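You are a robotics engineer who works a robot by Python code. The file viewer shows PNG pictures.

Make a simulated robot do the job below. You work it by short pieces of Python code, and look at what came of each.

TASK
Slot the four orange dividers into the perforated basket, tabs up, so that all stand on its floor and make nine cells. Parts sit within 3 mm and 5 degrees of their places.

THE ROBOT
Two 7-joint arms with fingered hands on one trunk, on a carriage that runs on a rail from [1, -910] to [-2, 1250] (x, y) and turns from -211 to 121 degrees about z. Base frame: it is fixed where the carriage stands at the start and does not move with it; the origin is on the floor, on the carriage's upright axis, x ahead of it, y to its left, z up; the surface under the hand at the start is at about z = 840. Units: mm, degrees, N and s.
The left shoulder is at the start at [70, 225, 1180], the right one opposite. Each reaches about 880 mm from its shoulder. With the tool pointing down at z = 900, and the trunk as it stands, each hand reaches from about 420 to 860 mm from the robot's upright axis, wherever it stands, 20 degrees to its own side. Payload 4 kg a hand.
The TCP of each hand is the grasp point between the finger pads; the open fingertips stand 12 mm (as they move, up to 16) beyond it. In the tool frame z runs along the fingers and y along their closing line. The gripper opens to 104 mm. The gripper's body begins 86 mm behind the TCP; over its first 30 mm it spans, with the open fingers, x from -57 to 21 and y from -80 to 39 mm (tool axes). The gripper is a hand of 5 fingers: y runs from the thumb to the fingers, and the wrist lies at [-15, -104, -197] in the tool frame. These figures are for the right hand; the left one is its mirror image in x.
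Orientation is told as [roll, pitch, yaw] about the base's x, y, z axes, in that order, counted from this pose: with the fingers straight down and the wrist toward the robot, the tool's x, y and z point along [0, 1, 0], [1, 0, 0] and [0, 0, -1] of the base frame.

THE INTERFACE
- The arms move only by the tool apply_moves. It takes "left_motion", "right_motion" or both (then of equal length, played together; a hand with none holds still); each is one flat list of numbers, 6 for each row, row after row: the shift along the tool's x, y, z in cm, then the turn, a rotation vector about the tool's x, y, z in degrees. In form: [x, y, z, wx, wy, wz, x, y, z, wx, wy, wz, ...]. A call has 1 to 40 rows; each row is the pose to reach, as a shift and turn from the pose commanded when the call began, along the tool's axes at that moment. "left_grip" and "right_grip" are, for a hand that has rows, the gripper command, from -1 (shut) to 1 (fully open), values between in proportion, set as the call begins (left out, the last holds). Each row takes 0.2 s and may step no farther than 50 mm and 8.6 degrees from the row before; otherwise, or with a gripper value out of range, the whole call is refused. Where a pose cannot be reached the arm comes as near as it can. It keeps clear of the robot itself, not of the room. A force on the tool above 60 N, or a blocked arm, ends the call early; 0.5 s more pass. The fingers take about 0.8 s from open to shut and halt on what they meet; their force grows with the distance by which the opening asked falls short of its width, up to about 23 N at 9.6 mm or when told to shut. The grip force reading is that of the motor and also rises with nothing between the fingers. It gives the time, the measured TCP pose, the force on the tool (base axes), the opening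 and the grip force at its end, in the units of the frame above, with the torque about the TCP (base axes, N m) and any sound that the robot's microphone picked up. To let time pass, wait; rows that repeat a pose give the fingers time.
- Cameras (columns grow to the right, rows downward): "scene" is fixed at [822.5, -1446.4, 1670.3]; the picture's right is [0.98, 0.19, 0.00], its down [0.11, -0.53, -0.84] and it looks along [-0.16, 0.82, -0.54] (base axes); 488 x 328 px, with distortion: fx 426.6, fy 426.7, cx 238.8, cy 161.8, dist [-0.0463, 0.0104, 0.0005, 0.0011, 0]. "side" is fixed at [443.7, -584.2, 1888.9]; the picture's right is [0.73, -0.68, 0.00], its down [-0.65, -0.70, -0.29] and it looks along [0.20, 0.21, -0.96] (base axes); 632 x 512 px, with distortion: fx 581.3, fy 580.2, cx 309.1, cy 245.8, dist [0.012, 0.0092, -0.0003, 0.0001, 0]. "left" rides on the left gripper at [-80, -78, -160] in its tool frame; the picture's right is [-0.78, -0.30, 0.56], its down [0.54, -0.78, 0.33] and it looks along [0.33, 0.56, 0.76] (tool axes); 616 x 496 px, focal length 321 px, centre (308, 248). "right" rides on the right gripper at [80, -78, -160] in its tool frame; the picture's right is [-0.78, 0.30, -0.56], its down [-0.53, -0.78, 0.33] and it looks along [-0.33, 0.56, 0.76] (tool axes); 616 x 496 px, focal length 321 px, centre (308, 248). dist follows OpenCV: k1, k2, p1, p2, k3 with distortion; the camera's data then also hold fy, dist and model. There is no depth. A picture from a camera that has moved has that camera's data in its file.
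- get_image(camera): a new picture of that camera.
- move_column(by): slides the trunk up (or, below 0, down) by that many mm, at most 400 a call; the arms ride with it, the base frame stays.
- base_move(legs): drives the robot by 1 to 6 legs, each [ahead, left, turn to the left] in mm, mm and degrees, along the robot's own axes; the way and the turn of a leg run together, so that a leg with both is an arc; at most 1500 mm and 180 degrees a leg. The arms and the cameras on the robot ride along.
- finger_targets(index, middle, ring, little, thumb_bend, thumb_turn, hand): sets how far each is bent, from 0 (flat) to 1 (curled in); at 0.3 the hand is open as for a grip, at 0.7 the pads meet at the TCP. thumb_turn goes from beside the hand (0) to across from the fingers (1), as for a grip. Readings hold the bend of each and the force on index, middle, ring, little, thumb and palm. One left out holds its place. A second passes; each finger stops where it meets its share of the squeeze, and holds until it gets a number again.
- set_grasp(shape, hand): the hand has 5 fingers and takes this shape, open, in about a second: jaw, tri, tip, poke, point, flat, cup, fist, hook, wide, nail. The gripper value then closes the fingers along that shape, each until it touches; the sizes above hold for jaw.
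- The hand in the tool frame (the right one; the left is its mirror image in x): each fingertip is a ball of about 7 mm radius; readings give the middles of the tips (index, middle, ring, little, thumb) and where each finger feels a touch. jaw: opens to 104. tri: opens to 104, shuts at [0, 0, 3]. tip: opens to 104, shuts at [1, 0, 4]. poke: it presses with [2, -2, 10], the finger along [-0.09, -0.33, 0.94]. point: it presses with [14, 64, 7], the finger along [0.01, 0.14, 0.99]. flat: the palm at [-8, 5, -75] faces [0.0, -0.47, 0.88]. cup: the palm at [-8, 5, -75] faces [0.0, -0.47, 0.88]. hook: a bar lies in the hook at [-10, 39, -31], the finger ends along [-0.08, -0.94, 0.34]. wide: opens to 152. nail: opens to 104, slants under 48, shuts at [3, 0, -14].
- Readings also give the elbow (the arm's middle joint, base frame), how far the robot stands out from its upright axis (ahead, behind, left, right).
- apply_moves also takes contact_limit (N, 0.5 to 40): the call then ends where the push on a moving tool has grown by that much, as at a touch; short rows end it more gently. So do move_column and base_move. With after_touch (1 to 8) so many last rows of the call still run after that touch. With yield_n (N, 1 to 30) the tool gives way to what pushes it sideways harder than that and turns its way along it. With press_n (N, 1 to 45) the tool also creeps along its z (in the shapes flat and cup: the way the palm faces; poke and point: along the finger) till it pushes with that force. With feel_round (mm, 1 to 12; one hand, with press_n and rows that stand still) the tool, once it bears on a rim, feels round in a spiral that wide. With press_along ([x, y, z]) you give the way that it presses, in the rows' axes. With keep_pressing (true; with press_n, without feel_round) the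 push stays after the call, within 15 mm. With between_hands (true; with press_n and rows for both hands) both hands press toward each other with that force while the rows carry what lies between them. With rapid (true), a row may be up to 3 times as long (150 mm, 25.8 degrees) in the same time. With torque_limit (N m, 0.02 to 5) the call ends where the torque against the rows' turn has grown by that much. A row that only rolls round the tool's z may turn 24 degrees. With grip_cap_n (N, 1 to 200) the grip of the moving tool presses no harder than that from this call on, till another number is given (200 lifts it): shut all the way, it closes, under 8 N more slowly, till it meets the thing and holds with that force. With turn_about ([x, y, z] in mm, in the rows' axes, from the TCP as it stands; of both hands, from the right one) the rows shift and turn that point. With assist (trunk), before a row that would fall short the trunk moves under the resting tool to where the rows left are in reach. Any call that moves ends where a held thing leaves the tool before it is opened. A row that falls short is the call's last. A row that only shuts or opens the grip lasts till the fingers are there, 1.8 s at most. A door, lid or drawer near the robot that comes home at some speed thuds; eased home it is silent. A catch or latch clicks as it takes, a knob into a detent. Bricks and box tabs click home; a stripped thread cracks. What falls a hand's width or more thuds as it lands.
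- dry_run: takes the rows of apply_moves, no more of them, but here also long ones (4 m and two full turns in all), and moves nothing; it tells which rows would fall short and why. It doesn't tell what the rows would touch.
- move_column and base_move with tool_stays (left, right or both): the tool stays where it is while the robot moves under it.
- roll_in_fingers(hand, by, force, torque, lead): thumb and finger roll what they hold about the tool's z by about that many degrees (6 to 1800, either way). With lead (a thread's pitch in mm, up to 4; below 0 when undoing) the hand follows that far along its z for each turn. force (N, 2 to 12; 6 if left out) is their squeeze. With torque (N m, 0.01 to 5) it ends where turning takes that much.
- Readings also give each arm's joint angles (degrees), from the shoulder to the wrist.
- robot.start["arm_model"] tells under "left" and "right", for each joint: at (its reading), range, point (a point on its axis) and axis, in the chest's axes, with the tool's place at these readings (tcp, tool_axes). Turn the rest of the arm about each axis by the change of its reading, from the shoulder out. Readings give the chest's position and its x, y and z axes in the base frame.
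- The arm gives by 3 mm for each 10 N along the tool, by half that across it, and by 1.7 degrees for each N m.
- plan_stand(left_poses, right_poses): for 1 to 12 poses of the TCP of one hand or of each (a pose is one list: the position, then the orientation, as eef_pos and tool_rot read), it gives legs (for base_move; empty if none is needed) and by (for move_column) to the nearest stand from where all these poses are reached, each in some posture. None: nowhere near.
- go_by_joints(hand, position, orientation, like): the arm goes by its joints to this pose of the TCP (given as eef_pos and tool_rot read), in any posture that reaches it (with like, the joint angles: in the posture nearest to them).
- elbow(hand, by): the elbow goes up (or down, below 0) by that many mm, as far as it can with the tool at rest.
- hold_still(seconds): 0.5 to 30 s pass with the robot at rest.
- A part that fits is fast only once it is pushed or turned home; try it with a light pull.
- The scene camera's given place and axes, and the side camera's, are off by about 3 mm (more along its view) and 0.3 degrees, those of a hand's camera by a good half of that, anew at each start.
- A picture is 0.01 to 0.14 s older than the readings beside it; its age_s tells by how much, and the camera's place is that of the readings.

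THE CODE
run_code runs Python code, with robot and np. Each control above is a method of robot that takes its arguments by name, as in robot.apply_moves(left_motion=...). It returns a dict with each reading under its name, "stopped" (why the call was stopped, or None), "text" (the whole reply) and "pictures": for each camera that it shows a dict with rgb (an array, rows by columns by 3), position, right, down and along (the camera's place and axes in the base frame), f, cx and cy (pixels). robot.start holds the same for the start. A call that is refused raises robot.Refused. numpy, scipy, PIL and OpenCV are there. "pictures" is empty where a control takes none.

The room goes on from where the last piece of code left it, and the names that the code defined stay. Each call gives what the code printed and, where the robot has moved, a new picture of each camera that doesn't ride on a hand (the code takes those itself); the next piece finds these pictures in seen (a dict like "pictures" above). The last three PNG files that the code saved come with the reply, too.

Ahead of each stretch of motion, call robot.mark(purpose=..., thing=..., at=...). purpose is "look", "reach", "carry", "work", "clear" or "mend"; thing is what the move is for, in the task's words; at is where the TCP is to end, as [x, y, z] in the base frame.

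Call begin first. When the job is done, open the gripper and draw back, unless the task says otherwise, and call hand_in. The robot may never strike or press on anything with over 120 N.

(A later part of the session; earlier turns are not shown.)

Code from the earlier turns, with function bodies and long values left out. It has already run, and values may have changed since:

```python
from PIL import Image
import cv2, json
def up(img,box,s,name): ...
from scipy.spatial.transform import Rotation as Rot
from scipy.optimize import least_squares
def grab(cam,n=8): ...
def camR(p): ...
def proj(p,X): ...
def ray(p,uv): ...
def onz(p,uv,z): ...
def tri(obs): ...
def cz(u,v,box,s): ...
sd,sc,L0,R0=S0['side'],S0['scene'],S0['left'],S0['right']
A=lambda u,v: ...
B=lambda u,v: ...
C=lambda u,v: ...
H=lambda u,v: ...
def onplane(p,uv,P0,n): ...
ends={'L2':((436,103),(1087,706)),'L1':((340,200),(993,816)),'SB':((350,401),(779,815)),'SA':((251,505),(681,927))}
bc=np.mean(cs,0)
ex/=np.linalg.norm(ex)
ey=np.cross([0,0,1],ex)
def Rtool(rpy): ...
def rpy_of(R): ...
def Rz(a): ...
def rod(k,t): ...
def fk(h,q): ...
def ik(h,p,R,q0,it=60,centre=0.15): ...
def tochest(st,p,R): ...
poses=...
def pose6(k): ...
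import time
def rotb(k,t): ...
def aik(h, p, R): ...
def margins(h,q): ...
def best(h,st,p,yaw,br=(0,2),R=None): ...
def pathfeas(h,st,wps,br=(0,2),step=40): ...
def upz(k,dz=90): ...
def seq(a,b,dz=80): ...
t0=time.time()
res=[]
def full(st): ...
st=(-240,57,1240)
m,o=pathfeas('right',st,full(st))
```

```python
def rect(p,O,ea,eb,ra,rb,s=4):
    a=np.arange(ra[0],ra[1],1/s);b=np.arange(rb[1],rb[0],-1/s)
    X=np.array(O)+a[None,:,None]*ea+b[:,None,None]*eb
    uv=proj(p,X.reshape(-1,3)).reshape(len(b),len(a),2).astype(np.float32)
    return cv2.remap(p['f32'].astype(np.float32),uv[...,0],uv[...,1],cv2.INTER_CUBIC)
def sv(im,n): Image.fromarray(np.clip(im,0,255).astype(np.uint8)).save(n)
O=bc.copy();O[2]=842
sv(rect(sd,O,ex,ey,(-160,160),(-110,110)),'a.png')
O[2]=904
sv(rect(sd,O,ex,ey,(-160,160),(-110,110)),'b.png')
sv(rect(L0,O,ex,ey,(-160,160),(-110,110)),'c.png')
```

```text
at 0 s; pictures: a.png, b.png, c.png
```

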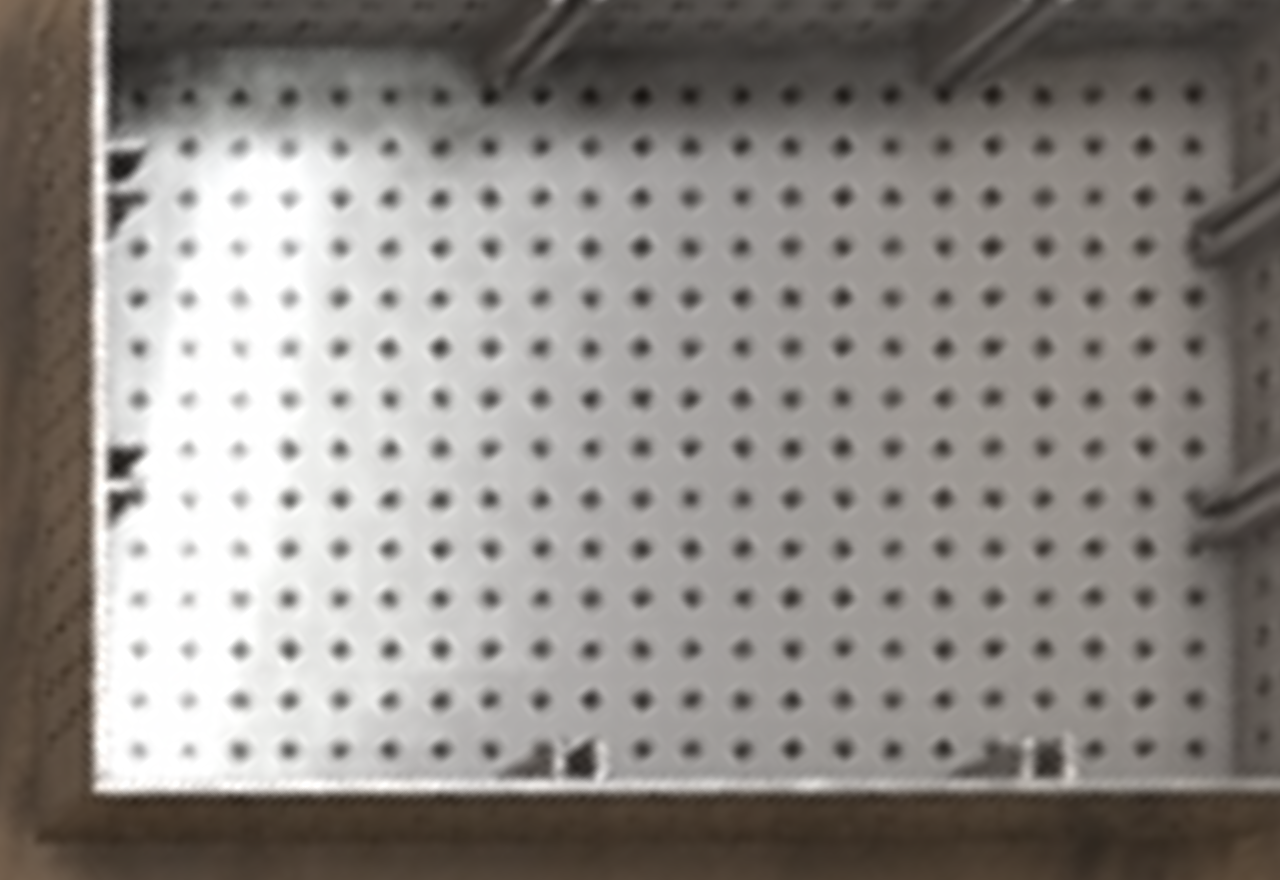

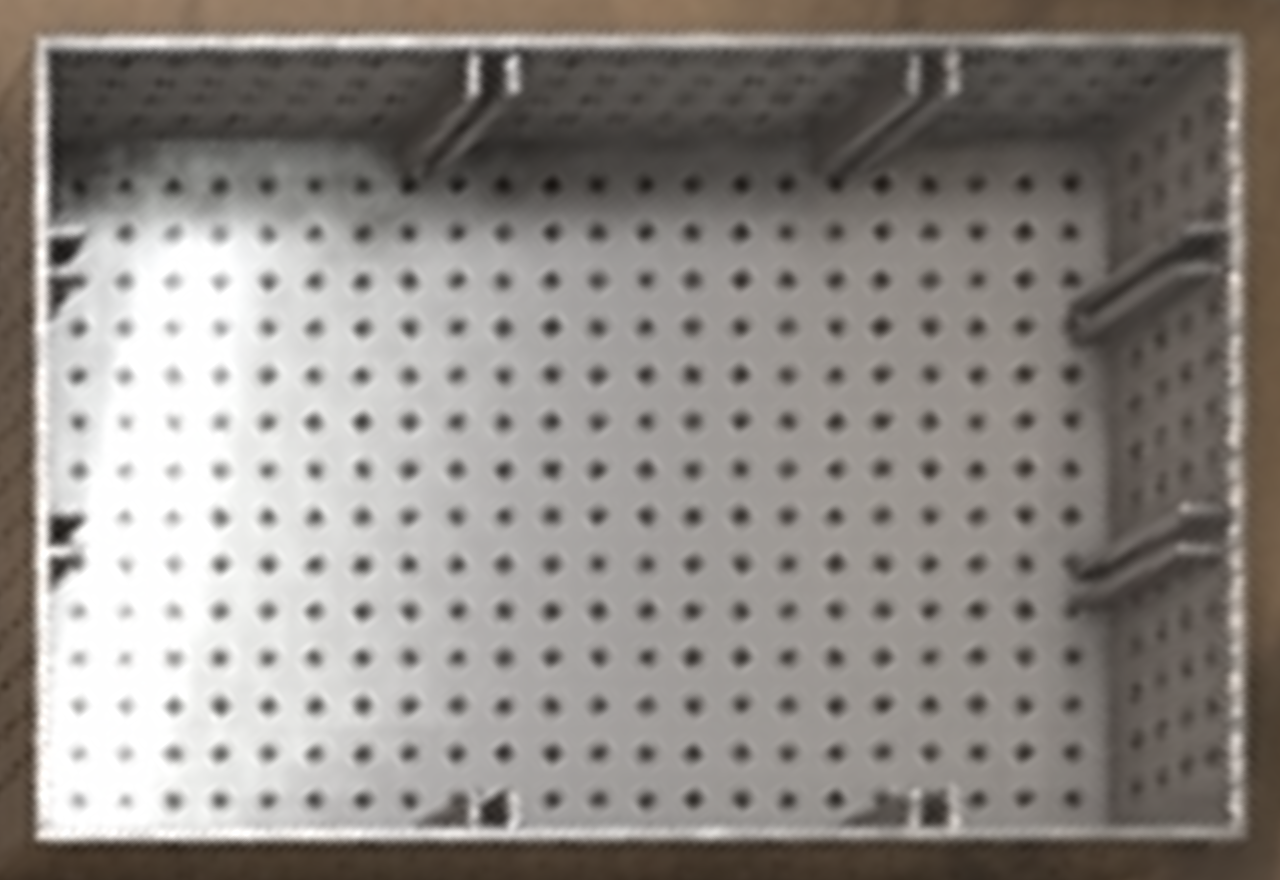

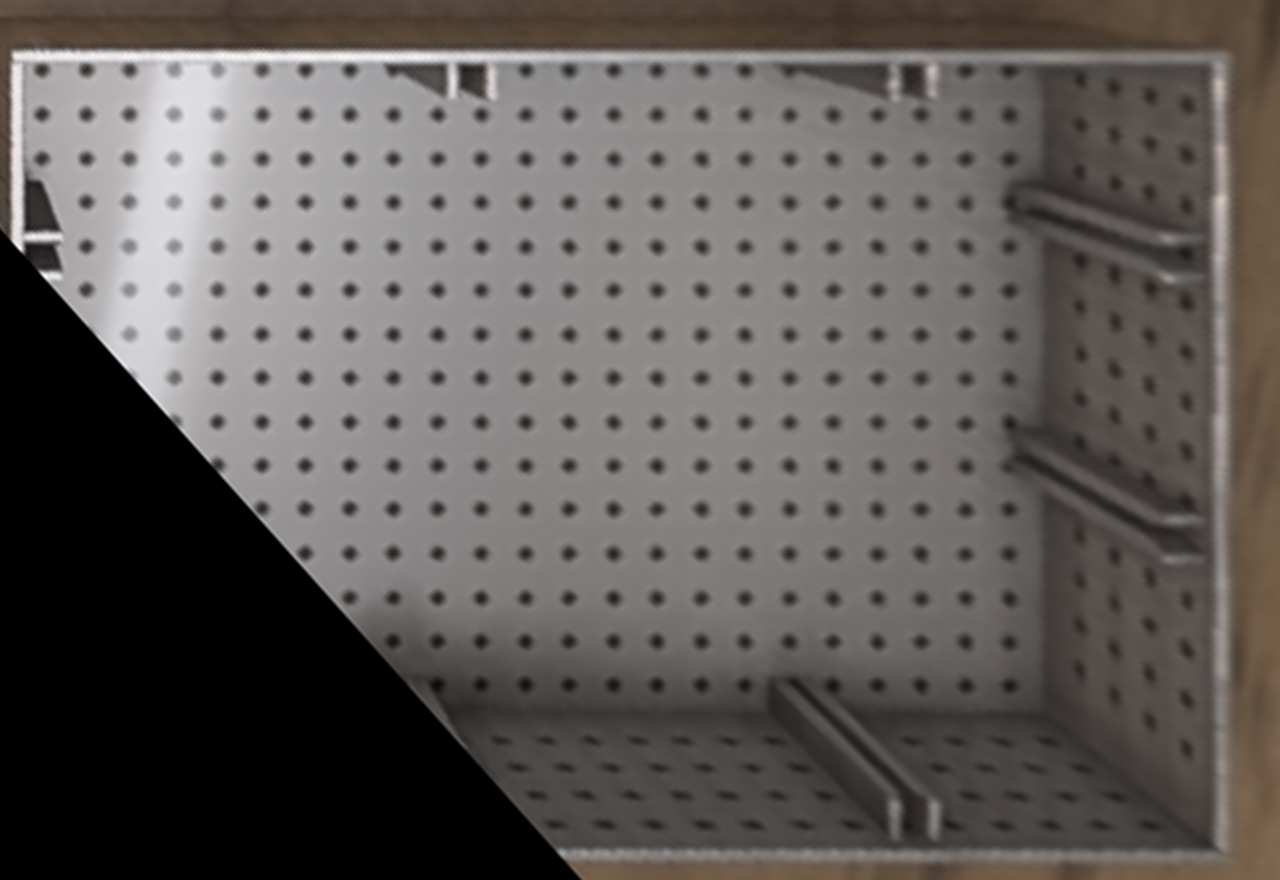

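```python
def show(r,keys=('stopped','time_s','right_eef_pos','right_tool_rot','right_force','right_moment','right_grip_width','right_grasp_force','right_finger forces','right_joint angles','right_elbow','chest position')):
    print({k.replace('right_',''):(np.round(r[k],2).tolist() if not isinstance(r[k],(str,type(None))) else r[k]) for k in keys if k in r})
robot.mark(purpose='reach',thing='long orange divider with both slots up',at=[639,-644,918])
r=robot.base_move(legs=[[0,-233,0],[0,0,55]]);show(r)
r=robot.move_column(by=90);print(r['text']);last=r
V=[]
def snap(cams=('right',),n=4):
    out={}
    for c in cams:
        p=grab(c,n);p['cam']=c;p['tcp']=np.array(last['right_eef_pos']);p['rpy']=np.array(last['right_tool_rot']);out[c]=p
    V.append(out);return out
v=snap(('right','side','scene'));up(v['right']['rgb'],(0,0,616,496),2,'a.png')
```

```text
{'stopped': None, 'time_s': 4.3, 'eef_pos': [609.8, -157.7, 1144.4], 'tool_rot': [0.0, -0.1, 54.9], 'force': [1.0, 0.0, -0.7], 'moment': [0.0, 0.02, -0.02], 'grip_width': 103.8, 'grasp_force': 0.1, 'finger forces': [0.0, 0.0, 0.1, 0.0, 0.0, 0.0], 'joint angles': [15.0, 74.1, 30.3, 117.4, 80.2, -103.3, 19.1], 'elbow': [512.4, -461.9, 1102.4], 'chest position': [1.3, -232.7, 1180.1]}
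time_s: 6.0
left_eef_pos: [383.5, 262.6, 1244.7]
left_tool_rot: [0.0, 0.2, 55.0]
left_force: [-0.1, 0.4, 0.5]
left_moment: [-0.01, 0.02, 0.01]
left_grip_width: 103.6
left_grasp_force: 0.0
left_shape: jaw
left_bend: [0.3, 0.3, 0.3, 0.3, 0.3, 0.97]
left_finger forces: [0.0, 0.0, 0.0, 0.1, 0.0, 0.0]
left_fingertips: [[-6.5, 58.3, 3.2], [11.3, 58.8, 4.3], [27.7, 59.8, -0.2], [43.3, 57.3, -17.9], [-0.4, -58.4, 2.1]]
left_joint angles: [80.7, -2.2, -42.4, 78.2, 28.6, -111.7, 46.0]
left_elbow: [71.2, 214.9, 1230.6]
right_eef_pos: [609.3, -158.5, 1234.6]
right_tool_rot: [0.0, 0.0, 55.0]
right_force: [1.0, 0.7, 0.6]
right_moment: [0.02, 0.08, 0.0]
right_grip_width: 103.8
right_grasp_force: 0.0
right_shape: jaw
right_bend: [0.3, 0.3, 0.3, 0.3, 0.3, 0.97]
right_finger forces: [0.0, 0.1, 0.0, 0.0, 0.0, 0.0]
right_fingertips: [[6.1, 57.7, 2.6], [-12.1, 58.7, 3.4], [-28.0, 58.9, -0.2], [-42.9, 57.0, -19.0], [0.3, -58.9, 1.7]]
right_joint angles: [14.9, 74.0, 30.5, 117.5, 80.1, -103.3, 19.1]
right_elbow: [514.6, -466.6, 1191.7]
trunk travel left (down, up): [-765.0, 175.0]
robot x, y, heading: [-0.7, -232.8, 55.0]
stands out: [1464.0, 806.0, 1084.0, 625.0]
chest position: [0.0, -231.2, 1270.6]
chest axes: [[0.5753, 0.818, -0.0004], [-0.818, 0.5753, 0.0002], [0.0004, 0.0003, 1.0]]
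at 6 s; pictures: scene, side, a.png
```

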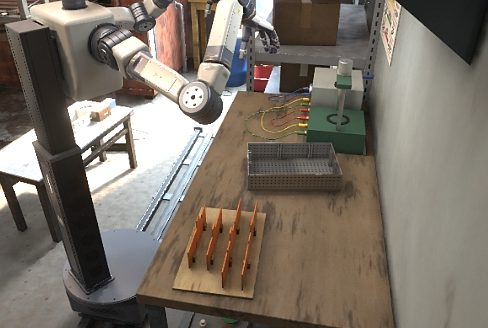

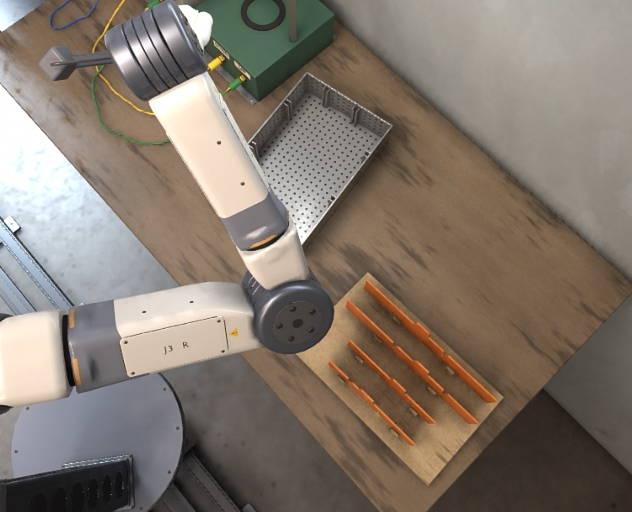

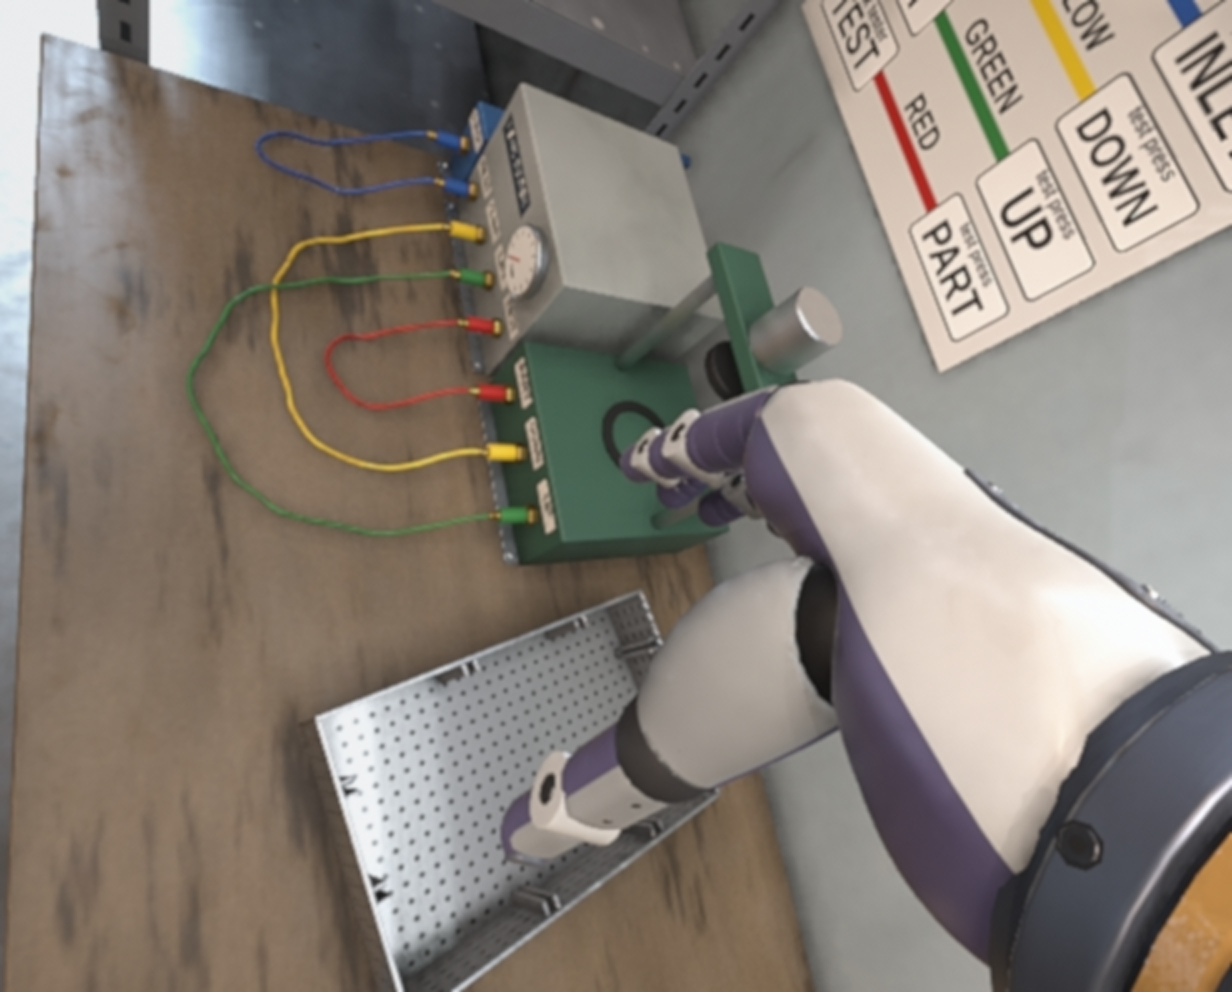

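```python
cmd=[np.array(last['right_eef_pos'],float),Rtool(last['right_tool_rot'])]
def rows_from(pl,base=None):
    p0,R0_=cmd if base is None else base
    out=[]
    for p,R in pl:
        out+=list(R0_.T@(np.array(p)-p0)/10)+list(np.degrees(Rot.from_matrix(R0_.T@R).as_rotvec()))
    return [float(x) for x in out]
def dense(wps,blend=40,n=400):
    # wps: list of 6-vectors (x,y,z,roll,pitch,yaw), yaw unwrapped; corners rounded
    W=np.array(wps,float);sc_=np.array([1,1,1,5,5,5.])
    out=[W[0]]
    for i in range(1,len(W)-1):
        a,b,c=W[i-1],W[i],W[i+1]
        bl=blend[i-1] if hasattr(blend,'__len__') else blend
        la=max(np.linalg.norm((b-a)[:3]),np.abs((b-a)[3:]).max()*3,1e-6);lb=max(np.linalg.norm((c-b)[:3]),np.abs((c-b)[3:]).max()*3,1e-6)
        s=b+(a-b)*min(bl/la,.5 if i>1 else .95);e=b+(c-b)*min(bl/lb,.5 if i<len(W)-2 else .95)
        for t in np.linspace(0,1,15): out.append((1-t)**2*s+2*t*(1-t)*b+t*t*e)
    out.append(W[-1]);return np.array(out)
def plan(wps,v=40,w=7.5,blend=40,ease=2):
    D=dense(wps,blend);d=np.diff(D,axis=0)
    c=np.maximum(np.linalg.norm(d[:,:3],axis=1)/v,np.linalg.norm(d[:,3:],axis=1)/w)+1e-9
    s=np.r_[0,np.cumsum(c)];T=s[-1]
    n=1
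    while True:
        k=np.arange(n);sp=np.minimum(1,np.minimum((k+1)/(ease+1),(n-k)/(ease+1)))
        if sp.sum()>=T: break
        n+=1
    ss=np.cumsum(sp)/sp.sum()*T
    return np.stack([np.interp(ss,s,D[:,j]) for j in range(6)],1)
cur6=np.r_[last['right_eef_pos'],last['right_tool_rot']].astype(float)
def topl(Q): return [(q[:3],Rtool(q[3:])) for q in Q]
def dry(Q):
    r=robot.dry_run(right_motion=rows_from(topl(Q)));print(r['text']);return r
def play(Q,**kw):
    global last,cur6
    r=robot.apply_moves(right_motion=rows_from(topl(Q)),**kw);last=r
    if r['stopped'] is None and not any(k in kw for k in ('press_n','yield_n')):
        cur6=np.array(Q[-1],float)
    else:
        y=cur6[5];cur6=np.r_[r['right_eef_pos'],r['right_tool_rot']].astype(float);cur6[5]+=360*np.round((Q[-1][5]-cur6[5])/360)
    cmd[0]=cur6[:3].copy();cmd[1]=Rtool(cur6[3:])
    show(r)
    for l in r['text'].split('\n'):
        if not l.startswith(('left_','right_','time_s','trunk','robot x','stands','chest')): print('   >',l)
    return r
def P6(k,dz=0): p,y=poses[k];return np.r_[np.array(p)+[0,0,dz],0,0,y]
Q=[]
for k in ['L1p','L1q','SAp','SAq','L2p','L2q']: Q+=[P6(k,80),P6(k),P6(k,80)]
r=dry(Q)
Q=[P6('L1p',80),P6('L1q',80),P6('SAp',80),P6('SAq',80),P6('L2p',80),P6('L2q',80),P6('SBp3',80),P6('SBp3'),P6('SBp3',80),(P6('SBp3',80)+P6('SBq2',80))/2,P6('SBq2',80),P6('SBq2')]
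r=dry(Q)
```

```text
every row is in reach
right fingertips at the last pose, as now bent (base frame): [[787.0, -231.0, 989.0], [771.0, -236.0, 988.0], [754.0, -239.0, 992.0], [739.0, -240.0, 1011.0], [759.0, -118.0, 990.0]]
right hand would fall short: row 7, 8, 9, 10 (row 7: joint 1, 6 at its end (1 is at the shoulder); short by 89.0 mm and 46.0 degrees; another posture of the arm reaches the last pose; with assist the robot looks for a place from which the rows are in reach)
right fingertips at the last pose, as now bent (base frame): [[778.0, -204.0, 909.0], [782.0, -220.0, 908.0], [785.0, -237.0, 912.0], [786.0, -252.0, 931.0], [664.0, -232.0, 910.0]]
at 6 s; pictures: scene, side
```

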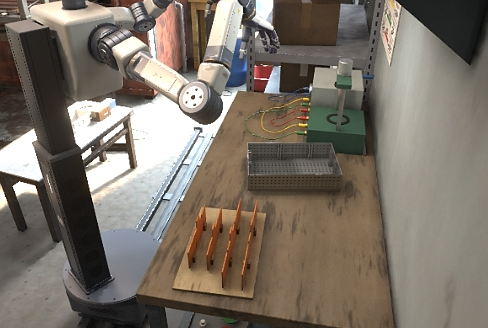

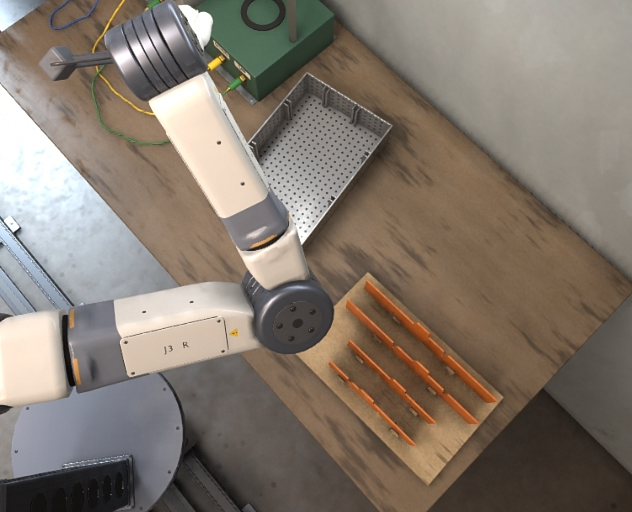

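```python
robot.mark(purpose='reach',thing='long orange divider with both slots up',at=[639,-642,918])
Q=plan([cur6,[639,-642,1030,0,0,2.7],[639,-642,965,0,0,2.7]],blend=80)
print(len(Q));r=play(Q,right_grip=-0.35)
print(r['right_fingertips'])
v=snap(('right','side','scene'));up(v['right']['rgb'],(0,0,616,496),2,'a.png')
```

```text
17
{'stopped': None, 'time_s': 9.9, 'eef_pos': [639.0, -641.7, 963.9], 'tool_rot': [0.0, 0.1, 2.9], 'force': [0.4, -0.4, 0.5], 'moment': [-0.04, -0.02, 0.02], 'grip_width': 35.1, 'grasp_force': 0.0, 'finger forces': [0.0, 0.1, 0.0, 0.1, 0.1, 0.1], 'joint angles': [-39.9, 26.8, 92.9, 92.3, 55.4, -79.1, -19.2], 'elbow': [253.8, -558.7, 1046.2], 'chest position': [-0.5, -231.5, 1271.1]}
   > right joints allow a turn about the tool's z of: [230.0, -150.0]
[[6.0, 24.1, 3.5], [-11.1, 23.9, 4.0], [-26.7, 24.4, -0.4], [-41.9, 26.7, -12.1], [0.3, -24.6, 3.7]]
at 10 s; pictures: scene, side, a.png
```

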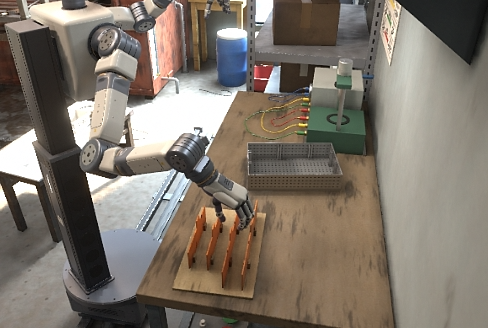

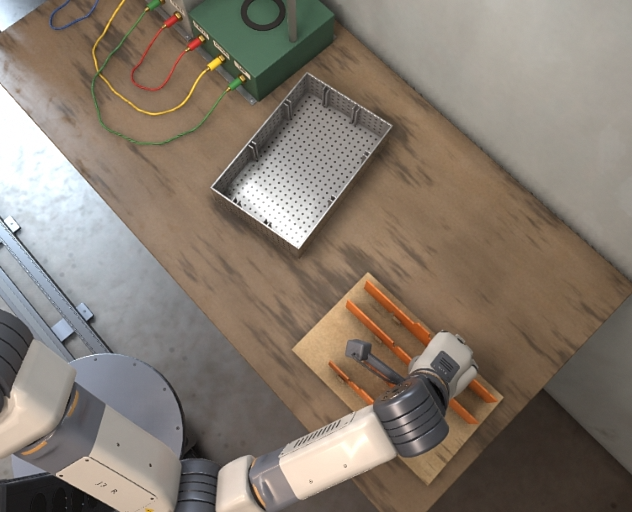

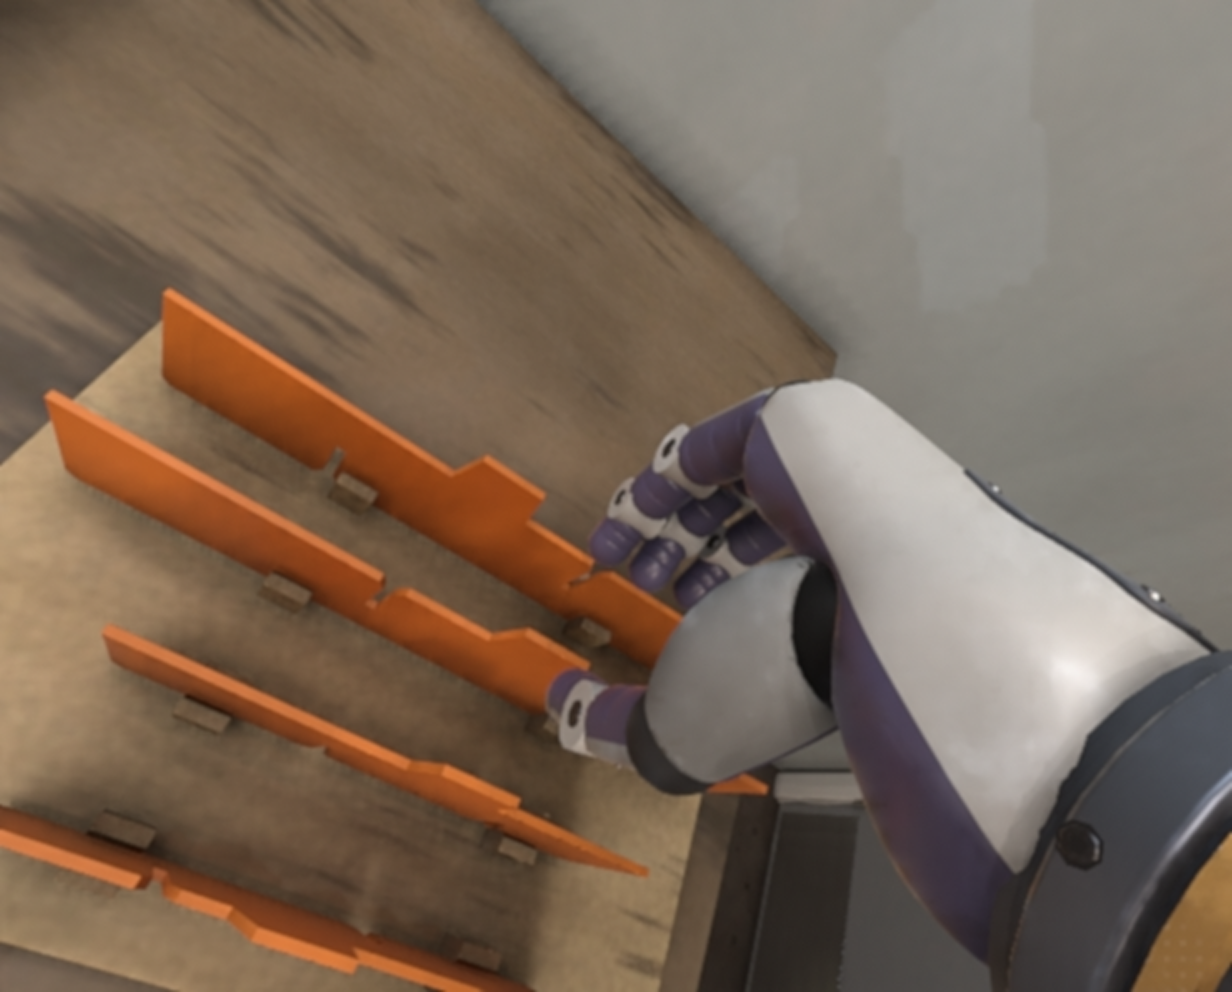

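```python
R1=v['right']
print(R1['position'],R1['tcp'],Rtool(R1['rpy']).T@(R1['position']-R1['tcp']))
uu=Rz(2.7)@np.array([0,1,0.]);nn=Rz(2.7)@np.array([1,0,0.]);ez=np.array([0,0,1.])
def grid(im,ra,rb,s=4,st=10):
    im=np.ascontiguousarray(np.clip(im,0,255).astype(np.uint8))
    for a in range(int(np.ceil(ra[0]/st)*st),int(ra[1]),st):
        x=int((a-ra[0])*s);cv2.line(im,(x,0),(x,8),(255,255,255),1)
        if a%(2*st)==0: cv2.putText(im,str(a),(x-12,20),0,.35,(255,255,255),1)
    for b in range(int(np.ceil(rb[0]/st)*st),int(rb[1]),st):
        y=int((rb[1]-b)*s);cv2.line(im,(0,y),(8,y),(255,255,255),1);cv2.putText(im,str(b),(10,y+4),0,.35,(255,255,255),1)
    return im
ims=[grid(rect(R1,np.array(m)-2*nn,uu,ez,(-160,160),(835,945)),(-160,160),(835,945)) for m in [(686.3,-621.7,0),(638.1,-624,0),(590.2,-626.4,0)]]
sv(np.vstack(ims),'a.png')
for n,a,b,c in [('L2+',(436,103),(170,292),(571,402)),('L1+',(340,200),(52,395),(556,446)),('SB+',(350,401),(109,629),(588,526))]:
    print(n,tri([(sd,B(*a)),(R1,H(*b)),(R0,H(*c))]),tri([(R1,H(*b)),(R0,H(*c))]))
up(R1['rgb'],(0,130,320,400),4,'b.png')
```

```text
[ 557.8 -566.3 1122.6] [ 639.  -641.7  963.9] [  79.412  -77.558 -158.565]
L2+ (array([ 679.224, -480.076,  903.902]), [array([0.9, 1.5]), array([-1.2, -3.1]), array([-0.9, -0.2])]) (array([ 678.393, -481.653,  904.484]), [array([ 0.3, -1.3]), array([-0.1,  0.5])])
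L1+ (array([ 629.546, -483.346,  908.277]), [array([1., 2.]), array([-2. , -5.1]), array([-1.1, -0.2])]) (array([ 628.651, -485.319,  908.817]), [array([ 0.2, -2.3]), array([-0.1,  0.8])])
SB+ (array([ 584.144, -534.485,  908.979]), [array([0.7, 1.8]), array([-3.2, -4.9]), array([-0.2,  0. ])]) (array([ 583.96 , -536.09 ,  907.896]), [array([-0.3, -2.7]), array([0.2, 0.9])])
at 10 s; pictures: a.png, b.png
```

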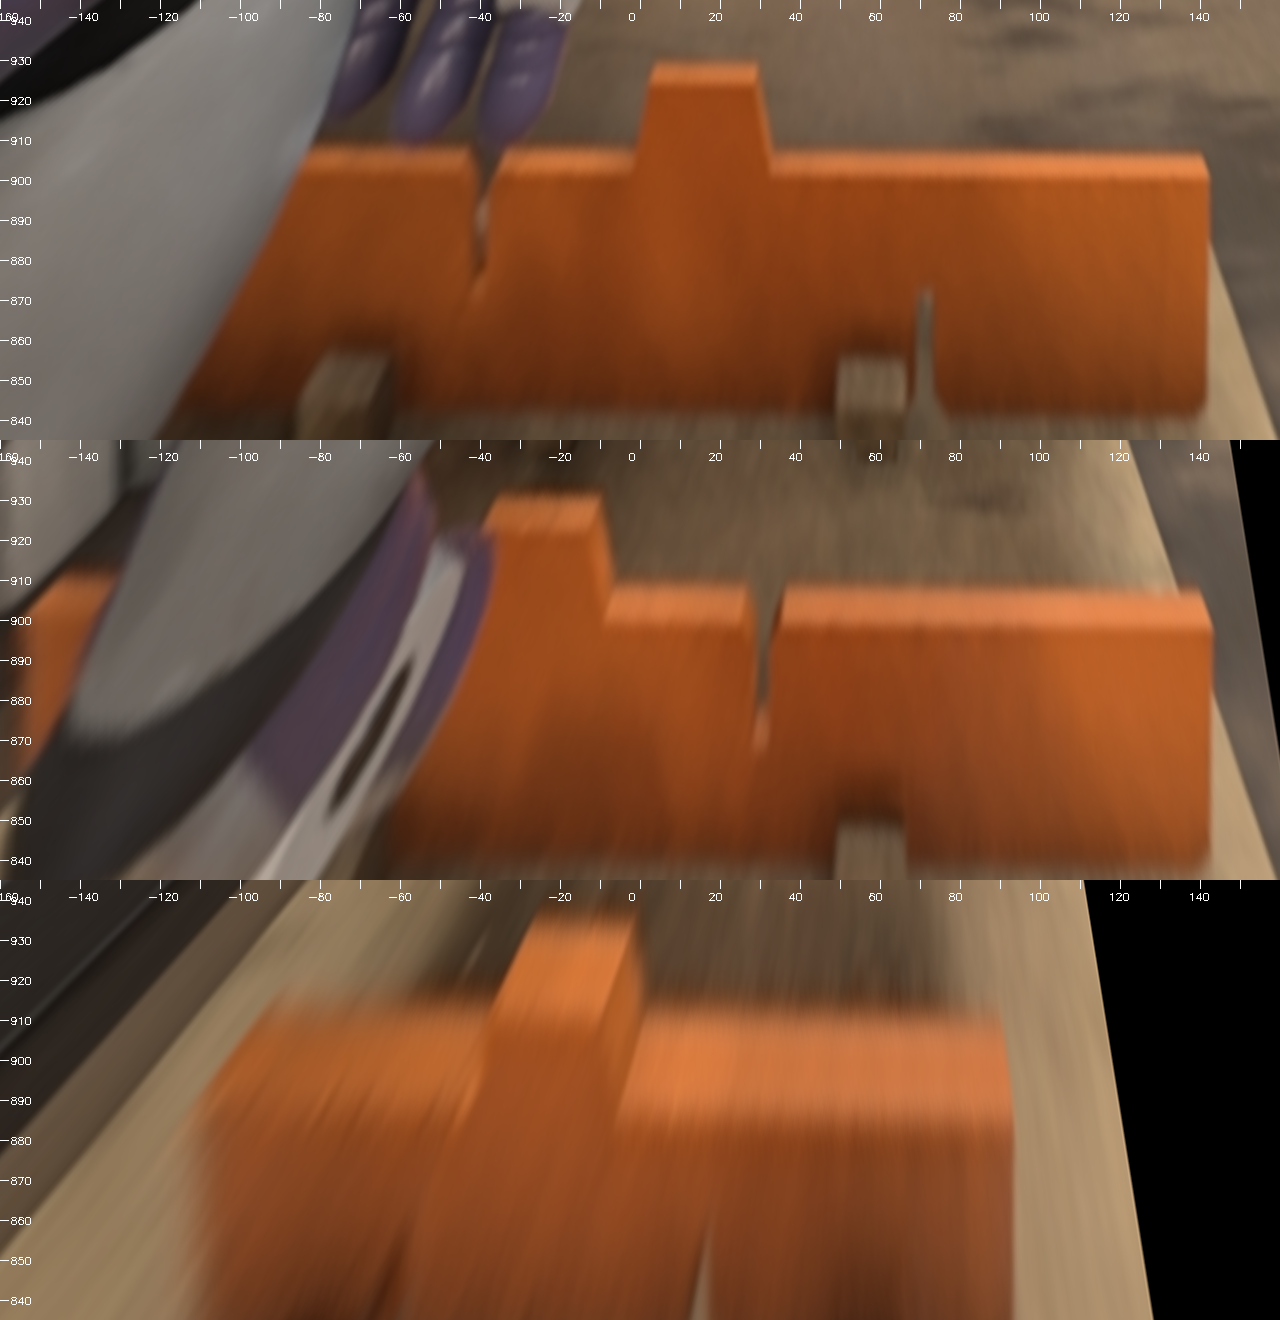

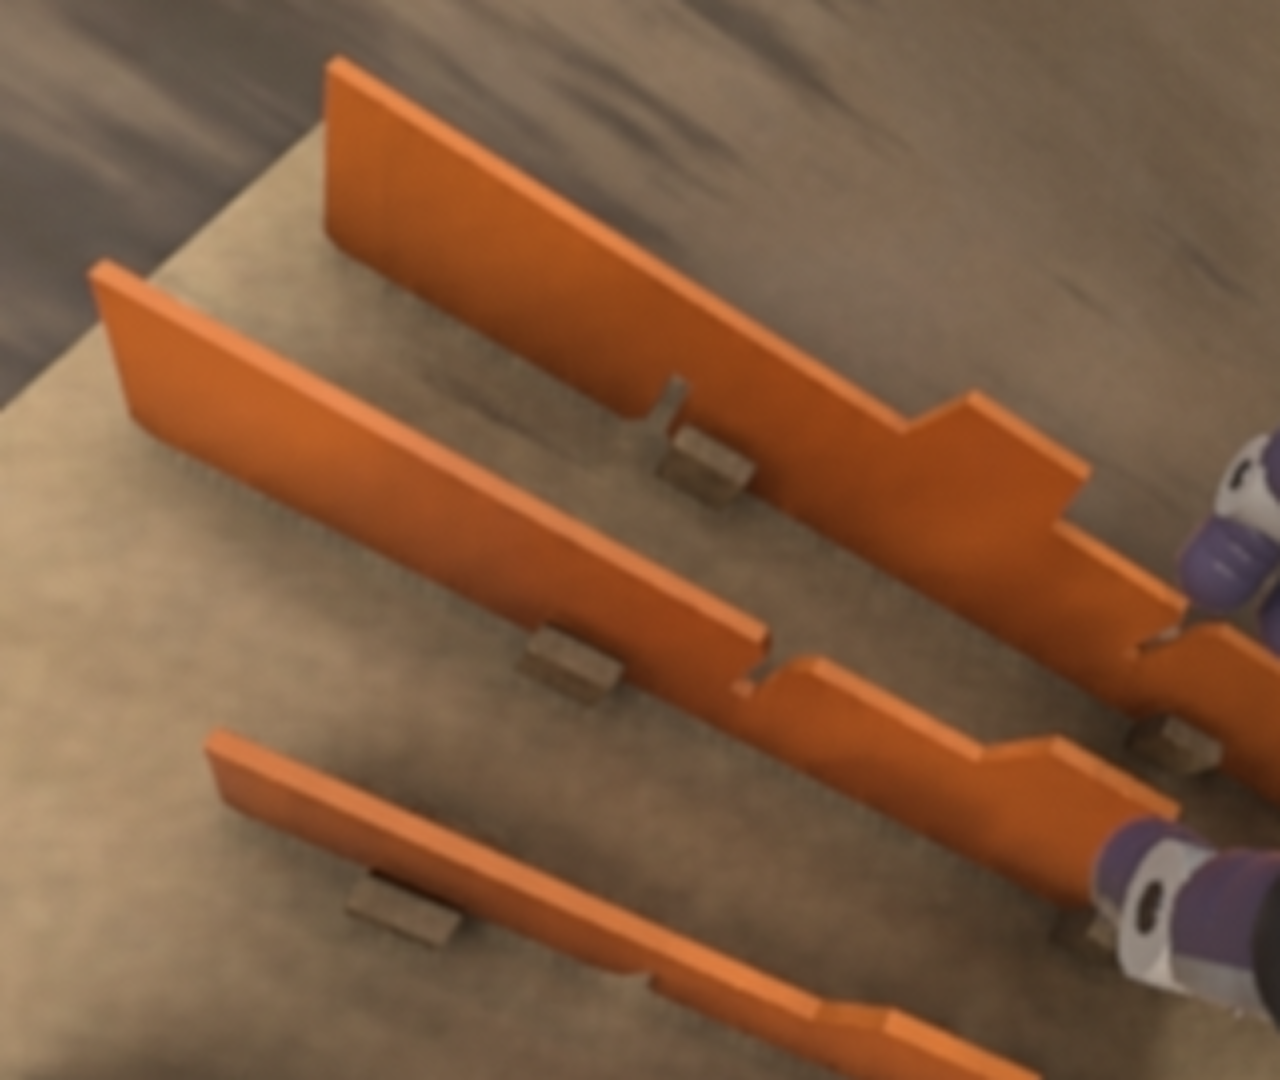

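```python
from scipy.ndimage import map_coordinates, gaussian_filter
for p,nm in [(sd,'side'),(sc,'scene'),(L0,'left'),(R0,'right')]: p['cam']=nm
R0['tcp']=np.array(robot.start['right_eef_pos']);R0['rpy']=np.array(robot.start['right_tool_rot'])
R05=V[0]['right']
for p in [R0,R05,R1]:
    Rt=Rtool(p['rpy']);print(Rt.T@(p['position']-p['tcp']),(camR(p)@Rt).round(4).ravel())
PAR={};SIG={};PRI={}
def addp(k,v,s):
    PAR[k]=np.array(v,float);PRI[k]=np.array(v,float);SIG[k]=np.ones(len(PAR[k]))*s
for c in ['side','scene']: addp(c,np.zeros(6),np.array([3,3,5,.3,.3,.3]))
for c in ['left','right']: addp(c,np.zeros(6),np.array([1.7,1.7,2.5,.2,.2,.2]))
addp('bk',[759.7,-226.5,11.2],20);addp('bd',[842,12.55,904,150,100],np.array([5,1,5,5,5])) # floor z,pitch,rim z,outer half L,half W
addp('dd',[145,95,58,3.5,22,17,13],np.array([3,3,3,1,3,2,2])) # half long, half short,height,thick,tab h,tab base half, tab top half
addp('sl',[-36,74.5,-22,48],2.)
addp('rz',[847],5.)
for k,m in [('L2',(686.3,-621.7)),('L1',(638.1,-624)),('SB',(590.2,-626.4)),('SA',(542.1,-628.8))]: addp('r'+k,[m[0],m[1],2.7,0],np.array([20,20,5,3]))
def cam(p,X=None):
    X=PAR if X is None else X
    d=X[p['cam']].copy()
    if 'vid' in p: d=d+X[p['vid']]
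    R=camR(p) if '_R' not in p else p['_R'];p['_R']=R
    Rn=Rot.from_rotvec(np.radians(d[3:])).as_matrix()@R
    q={k:p[k] for k in ('f','cx','cy','fy','dist','f32','rgb') if k in p}
    q.update(position=p['position']+R.T@d[:3],right=Rn[0],down=Rn[1],along=Rn[2]);return q
nv=0
def reg(p):
    global nv
    if 'vid' not in p:
        nv+=1;p['vid']='v%d'%nv;addp(p['vid'],np.zeros(6),np.array([.5,.5,.5,.08,.08,.08]))
for p in [L0,R0,R05,R1]: reg(p)
def bpt(X,a,b,z,key='bk'):
    k=X[key];a,b,z=np.broadcast_arrays(np.atleast_1d(a),b,z);c,s=np.cos(np.radians(k[2])),np.sin(np.radians(k[2]))
    return np.stack([k[0]+c*a-s*b,k[1]+s*a+c*b,z],1)
def slots(X,k):
    s=X['sl']
    return {'L1':[(-s[0],1),(-s[1],1)],'L2':[(s[0],1),(s[1],-1)],'SA':[(s[2],-1),(s[3],1)],'SB':[(-s[2],-1),(-s[3],-1)]}[k]
def outline(X,k):
    # edges as (u0,z0,u1,z1), anticlockwise seen with u right, z up; z from the bottom edge
    hl,hs,Hh,t,th,tb,tt=X['dd'];h=hl if k[0]=='L' else hs
    sl=sorted(slots(X,k));tc=(sl[0][0]+sl[1][0])/2;E=[]
    xs=[-h+4]+[x for u,d in sl if d<0 for x in (u-8,u+8)]+[h-4]
    for a,b in zip(xs[::2],xs[1::2]):E.append((a,0,b,0))
    E.append((h,5,h,Hh));E.append((-h,Hh,-h,5))
    xs=sorted([-h,h,tc-tb,tc+tb]+[x for u,d in sl if d>0 for x in (u-7,u+7)])
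    for a,b in zip(xs[::2],xs[1::2]):E.append((b,Hh,a,Hh))
    E+=[(tc+tb,Hh,tc+tt,Hh+th),(tc+tt,Hh+th,tc-tt,Hh+th),(tc-tt,Hh+th,tc-tb,Hh)]
    return np.array(E,float)
def dframe(X,key):
    # origin = middle of the bottom edge; columns: n,u,z
    d=X[key]
    if len(d)==4: return np.array([d[0],d[1],X['rz'][0]]),Rot.from_euler('yz',[d[3],d[2]],degrees=True).as_matrix()
    return d[:3],Rot.from_euler('xyz',d[3:],degrees=True).as_matrix()
def dpts(X,k,key,ei,tt,side):
    E=outline(X,k)[ei];O,R=dframe(X,key)
    loc=np.stack([side*X['dd'][3]/2,E[:,0]+(E[:,2]-E[:,0])*tt,E[:,1]+(E[:,3]-E[:,1])*tt],1)
    return O+loc@R.T
def samp(im,uv): return map_coordinates(im,[uv[...,1],uv[...,0]],order=3,mode='nearest')
def div_obs(p,k,key,rng=3,sig=.35,mask=None):
    c=cam(p);O,R=dframe(PAR,key);E=outline(PAR,k);cl=R.T@(c['position']-O)
    f=p['f32'];F=(f[...,0]-1.2*f[...,1]);Nn=F/(f.sum(-1)+30)
    ei=[];tt=[];sdv=[];nl=[]
    for i,e in enumerate(E):
        d=e[2:]-e[:2];Ln=np.linalg.norm(d);m=np.array([d[1],-d[0]])/Ln
        vis=(cl[1:]-e[:2])@m>0;side=np.sign(cl[0])*(-1 if vis else 1)
        n=max(int(Ln/5),3)
        for t in np.linspace(3/Ln,1-3/Ln,n): ei.append(i);tt.append(t);sdv.append(side);nl.append([0,m[0],m[1]])
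    ei,tt,sdv,nl=map(np.array,(ei,tt,sdv,nl))
    W=dpts(PAR,k,key,ei,tt,sdv);uv=proj(c,W);uv2=proj(c,dpts(PAR,k,key,ei,tt+.01,sdv));tg=uv2-uv;tg/=np.linalg.norm(tg,axis=1)[:,None]
    nr=np.stack([tg[:,1],-tg[:,0]],1);o=proj(c,W+nl@R.T)-uv;nr*=np.sign((o*nr).sum(1))[:,None]
    s=np.arange(-rng-3,rng+3.01,.25);G=uv[:,None]+s[None,:,None]*nr[:,None]
    pr=samp(F,G);pn=samp(Nn,G);keep=[];M=[]
    hh,ww=F.shape
    for j in range(len(uv)):
        if not(6<uv[j,0]<ww-6 and 6<uv[j,1]<hh-6) or (W[j]-c['position'])@c['along']<20: continue
        if mask is not None and not mask(W[j],uv[j]): continue
        g=-(pr[j,2:]-pr[j,:-2]);g=np.r_[0,g,0];g[:12]=0;g[-12:]=0;i=g.argmax()
        if i<=12 or i>=len(s)-13: continue
        wd=8 if p['cam']=='right' else 6
        a,b=pr[j,i-wd],pr[j,i+wd]
        if pn[j,i-wd]<.13 or pn[j,i+wd]>.09 or a-b<25: continue
        x=s[i-wd]+np.trapezoid(np.clip((pr[j,i-wd:i+wd+1]-b)/(a-b),-.1,1.1),dx=.25)
        keep.append(j);M.append(uv[j]+x*nr[j])
    keep=np.array(keep,int)
    return dict(p=p,fn=lambda X,a=(k,key,ei[keep],tt[keep],sdv[keep]):dpts(X,*a),uv=np.array(M).reshape(-1,2),nr=nr[keep],sig=sig,name=k)
def dot_obs(p,key='bk',sig=.25,tol=1.5,mask=None):
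    c=cam(p);I,J=np.meshgrid(np.arange(-11,12),np.arange(-7,8));I=I.ravel();J=J.ravel()
    fn=lambda X,I,J:bpt(X,I*X['bd'][1],J*X['bd'][1],X['bd'][0],key)
    W=fn(PAR,I,J);uv=proj(c,W);g=p['f32'].mean(-1);hh,ww=g.shape
    da=proj(c,fn(PAR,I+1,J))-uv;db=proj(c,fn(PAR,I,J+1))-uv
    k=PAR[key];bd=PAR['bd'];keep=[];M=[]
    a,b=np.meshgrid(np.linspace(-.42,.42,15),np.linspace(-.42,.42,15));rr=np.hypot(a,b)
    for j in range(len(uv)):
        if not(8<uv[j,0]<ww-8 and 8<uv[j,1]<hh-8) or (W[j]-c['position'])@c['along']<20: continue
        d=c['position']-W[j];Y=W[j]+d*(bd[2]-bd[0])/d[2];Y=Rz(k[2]).T@(Y-[k[0],k[1],0])
        if abs(Y[0])>bd[3]-10 or abs(Y[1])>bd[4]-10: continue
        if mask is not None and not mask(W[j],uv[j]): continue
        q=uv[j].copy();ok=True
        for it in range(4):
            G=q+a[...,None]*da[j]+b[...,None]*db[j];z=cv2.remap(g.astype(np.float32),G[...,0].astype(np.float32),G[...,1].astype(np.float32),cv2.INTER_CUBIC)
            m=rr>.34;co=np.linalg.lstsq(np.c_[np.ones(m.sum()),a[m],b[m]],z[m],rcond=None)[0];bg=co[0]+co[1]*a+co[2]*b
            dk=(bg-z)/np.maximum(bg,1);w=np.clip(dk-.3*dk.max(),0,None)*(rr<.4)
            if w.sum()<=0: ok=False;break
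            q=q+(w*a).sum()/w.sum()*da[j]+(w*b).sum()/w.sum()*db[j]
        if ok and dk.max()>.2 and dk[m].std()<.2*dk.max() and np.linalg.norm(q-uv[j])<tol: keep.append(j);M.append(q)
    keep=np.array(keep,int)
    return dict(p=p,fn=lambda X,I=I[keep],J=J[keep]:fn(X,I,J),uv=np.array(M).reshape(-1,2),nr=None,sig=sig,name='dots')
def resid(o,X):
    if len(o['uv'])==0: return np.zeros(0)
    d=proj(cam(o['p'],X),o['fn'](X))-o['uv']
    return d.ravel() if o['nr'] is None else (d*o['nr']).sum(1)
def solve(obs,free,verbose=True):
    ix={};n=0
    for k in free: ix[k]=slice(n,n+len(PAR[k]));n+=len(PAR[k])
    def unp(x): X=dict(PAR);X.update({k:x[ix[k]] for k in free});return X
    def f(x):
        X=unp(x);r=[resid(o,X)/o['sig'] for o in obs];r=np.concatenate(r)
        r=np.sign(r)*np.sqrt(np.log1p((r/1.5)**2))*1.5 if robust[0] else r
        return np.r_[r,np.concatenate([(X[k]-PRI[k])/SIG[k] for k in free])]
    x=np.concatenate([PAR[k] for k in free]);s=least_squares(f,x,method='lm',max_nfev=25*(n+1))
    PAR.update({k:s.x[ix[k]].copy() for k in free});sd_=np.sqrt(np.diag(np.linalg.inv(s.jac.T@s.jac)))
    if verbose:
        for k in free: print(k,PAR[k].round(2),'+-',sd_[ix[k]].round(2))
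        print([(o['p']['cam'],o['name'],len(o['uv']),round(float(np.median(np.abs(resid(o,PAR)))),2)) for o in obs if len(o['uv'])])
robust=[False]
def corner_obs(p,lst,key='bk'):
    sg=np.array([l[0] for l in lst],float)
    return dict(p=p,fn=lambda X:bpt(X,sg[:,0]*(X['bd'][3]-.5),sg[:,1]*(X['bd'][4]-.5),X['bd'][2],key),uv=np.array([l[1] for l in lst]),nr=None,sig=.7,name='corn')
NL,NR,FR,FL=(-1,1),(-1,-1),(1,-1),(1,1)
CO=[corner_obs(sd,[(NL,A(106,662)),(NR,A(543,968)),(FR,A(1012,353)),(FL,A(587,89))]),corner_obs(sc,[(NL,C(526,78)),(NR,C(531,270)),(FR,C(1096,269)),(FL,C(1029,79))]),
corner_obs(R0,[(NL,H(86,187)),(NR,H(409,347)),(FR,H(500,107))]),corner_obs(L0,[(NL,H(1143,649)),(FR,H(994,133)),(FL,H(780,336))]),corner_obs(R05,[(NL,H(316,719)),(FL,H(641,593))])]
def end_obs(p,lst):
    def fn(X):
        o=[]
        for k,s,_ in lst:
            O,R=dframe(X,'r'+k);o.append(O+R@np.array([0,s*(X['dd'][0 if k[0]=='L' else 1]-.5),X['dd'][2]]))
        return np.array(o)
    return dict(p=p,fn=fn,uv=np.array([l[2] for l in lst]),nr=None,sig=.7,name='ends')
EO=[end_obs(sd,[(k,s,B(*e)) for k in ends for s,e in zip((1,-1),ends[k])]),end_obs(sc,[('L2',1,C(582,421)),('L2',-1,C(494,868)),('L1',1,C(483,409)),('L1',-1,C(375,853)),('SB',1,C(366,464)),('SB',-1,C(283,751)),('SA',1,C(266,456)),('SA',-1,C(171,741))]),
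end_obs(R1,[('L2',1,H(168,292)),('L1',1,H(50,395)),('SB',1,H(107,630))]),end_obs(R0,[('L2',1,H(571,402)),('L1',1,H(554,446)),('SB',1,H(588,526))])]
FREE=['side','scene','left','right','bk','bd','dd','sl','rz','rL1','rL2','rSA','rSB','v1','v2','v3','v4']
solve(CO+EO,FREE)
```

```text
[  79.866  -76.022 -159.1  ] [-0.778  0.294 -0.556 -0.532 -0.778  0.334 -0.335  0.555  0.762]
[  79.799  -77.117 -156.9  ] [-0.777  0.294 -0.556 -0.533 -0.778  0.333 -0.335  0.555  0.762]
[  79.412  -77.558 -158.565] [-0.774  0.298 -0.559 -0.537 -0.776  0.33  -0.335  0.556  0.761]
side [ 0.34  1.67 -0.19  0.18  0.04  0.03] +- [2.59 2.56 2.7  0.15 0.15 0.15]
scene [-1.81  0.49 -3.2  -0.02  0.27 -0.03] +- [2.6  2.66 3.94 0.13 0.13 0.21]
left [ 1.08 -1.67  2.63  0.   -0.04  0.17] +- [1.43 1.36 1.81 0.16 0.17 0.16]
right [-0.58 -0.54 -1.91  0.13 -0.05 -0.01] +- [1.38 1.26 1.52 0.13 0.13 0.13]
bk [ 754.74 -231.     11.16] +- [1.73 1.3  0.15]
bd [842.    12.55 906.19 149.48  98.88] +- [5.   1.   2.1  0.58 0.42]
dd [144.32  95.15  58.89   3.5   22.    17.    13.  ] +- [0.62 0.54 2.62 1.   3.   2.   2.  ]
sl [-36.   74.5 -22.   48. ] +- [2. 2. 2. 2.]
rz [849.48] +- [2.94]
rL1 [ 634.3  -627.41    2.83   -0.09] +- [3.37 1.38 0.26 2.97]
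rL2 [ 682.09 -625.1     2.79   -0.11] +- [3.4  1.4  0.27 2.97]
rSA [ 538.72 -632.19    2.97   -0.08] +- [3.4  1.53 0.44 2.97]
rSB [ 586.58 -629.82    2.8    -0.08] +- [3.34 1.34 0.39 2.97]
v1 [ 0.09 -0.14  0.11  0.   -0.01  0.03] +- [0.49 0.49 0.5  0.08 0.08 0.08]
v2 [-0.05  0.4  -0.03  0.09 -0.01  0.  ] +- [0.48 0.47 0.49 0.07 0.07 0.08]
v3 [ 0.08 -0.09  0.04 -0.04 -0.02  0.02] +- [0.49 0.49 0.49 0.08 0.08 0.08]
v4 [-0.09 -0.35 -0.08 -0.03  0.01 -0.02] +- [0.48 0.46 0.49 0.08 0.08 0.08]
[('side', 'corn', 4, 0.28), ('scene', 'corn', 4, 0.09), ('right', 'corn', 3, 0.32), ('left', 'corn', 3, 0.18), ('right', 'corn', 2, 0.27), ('side', 'ends', 8, 0.1), ('scene', 'ends', 8, 0.17), ('right', 'ends', 3, 0.08), ('right', 'ends', 3, 0.26)]
at 10 s; pictures: none, as the robot has not moved
```

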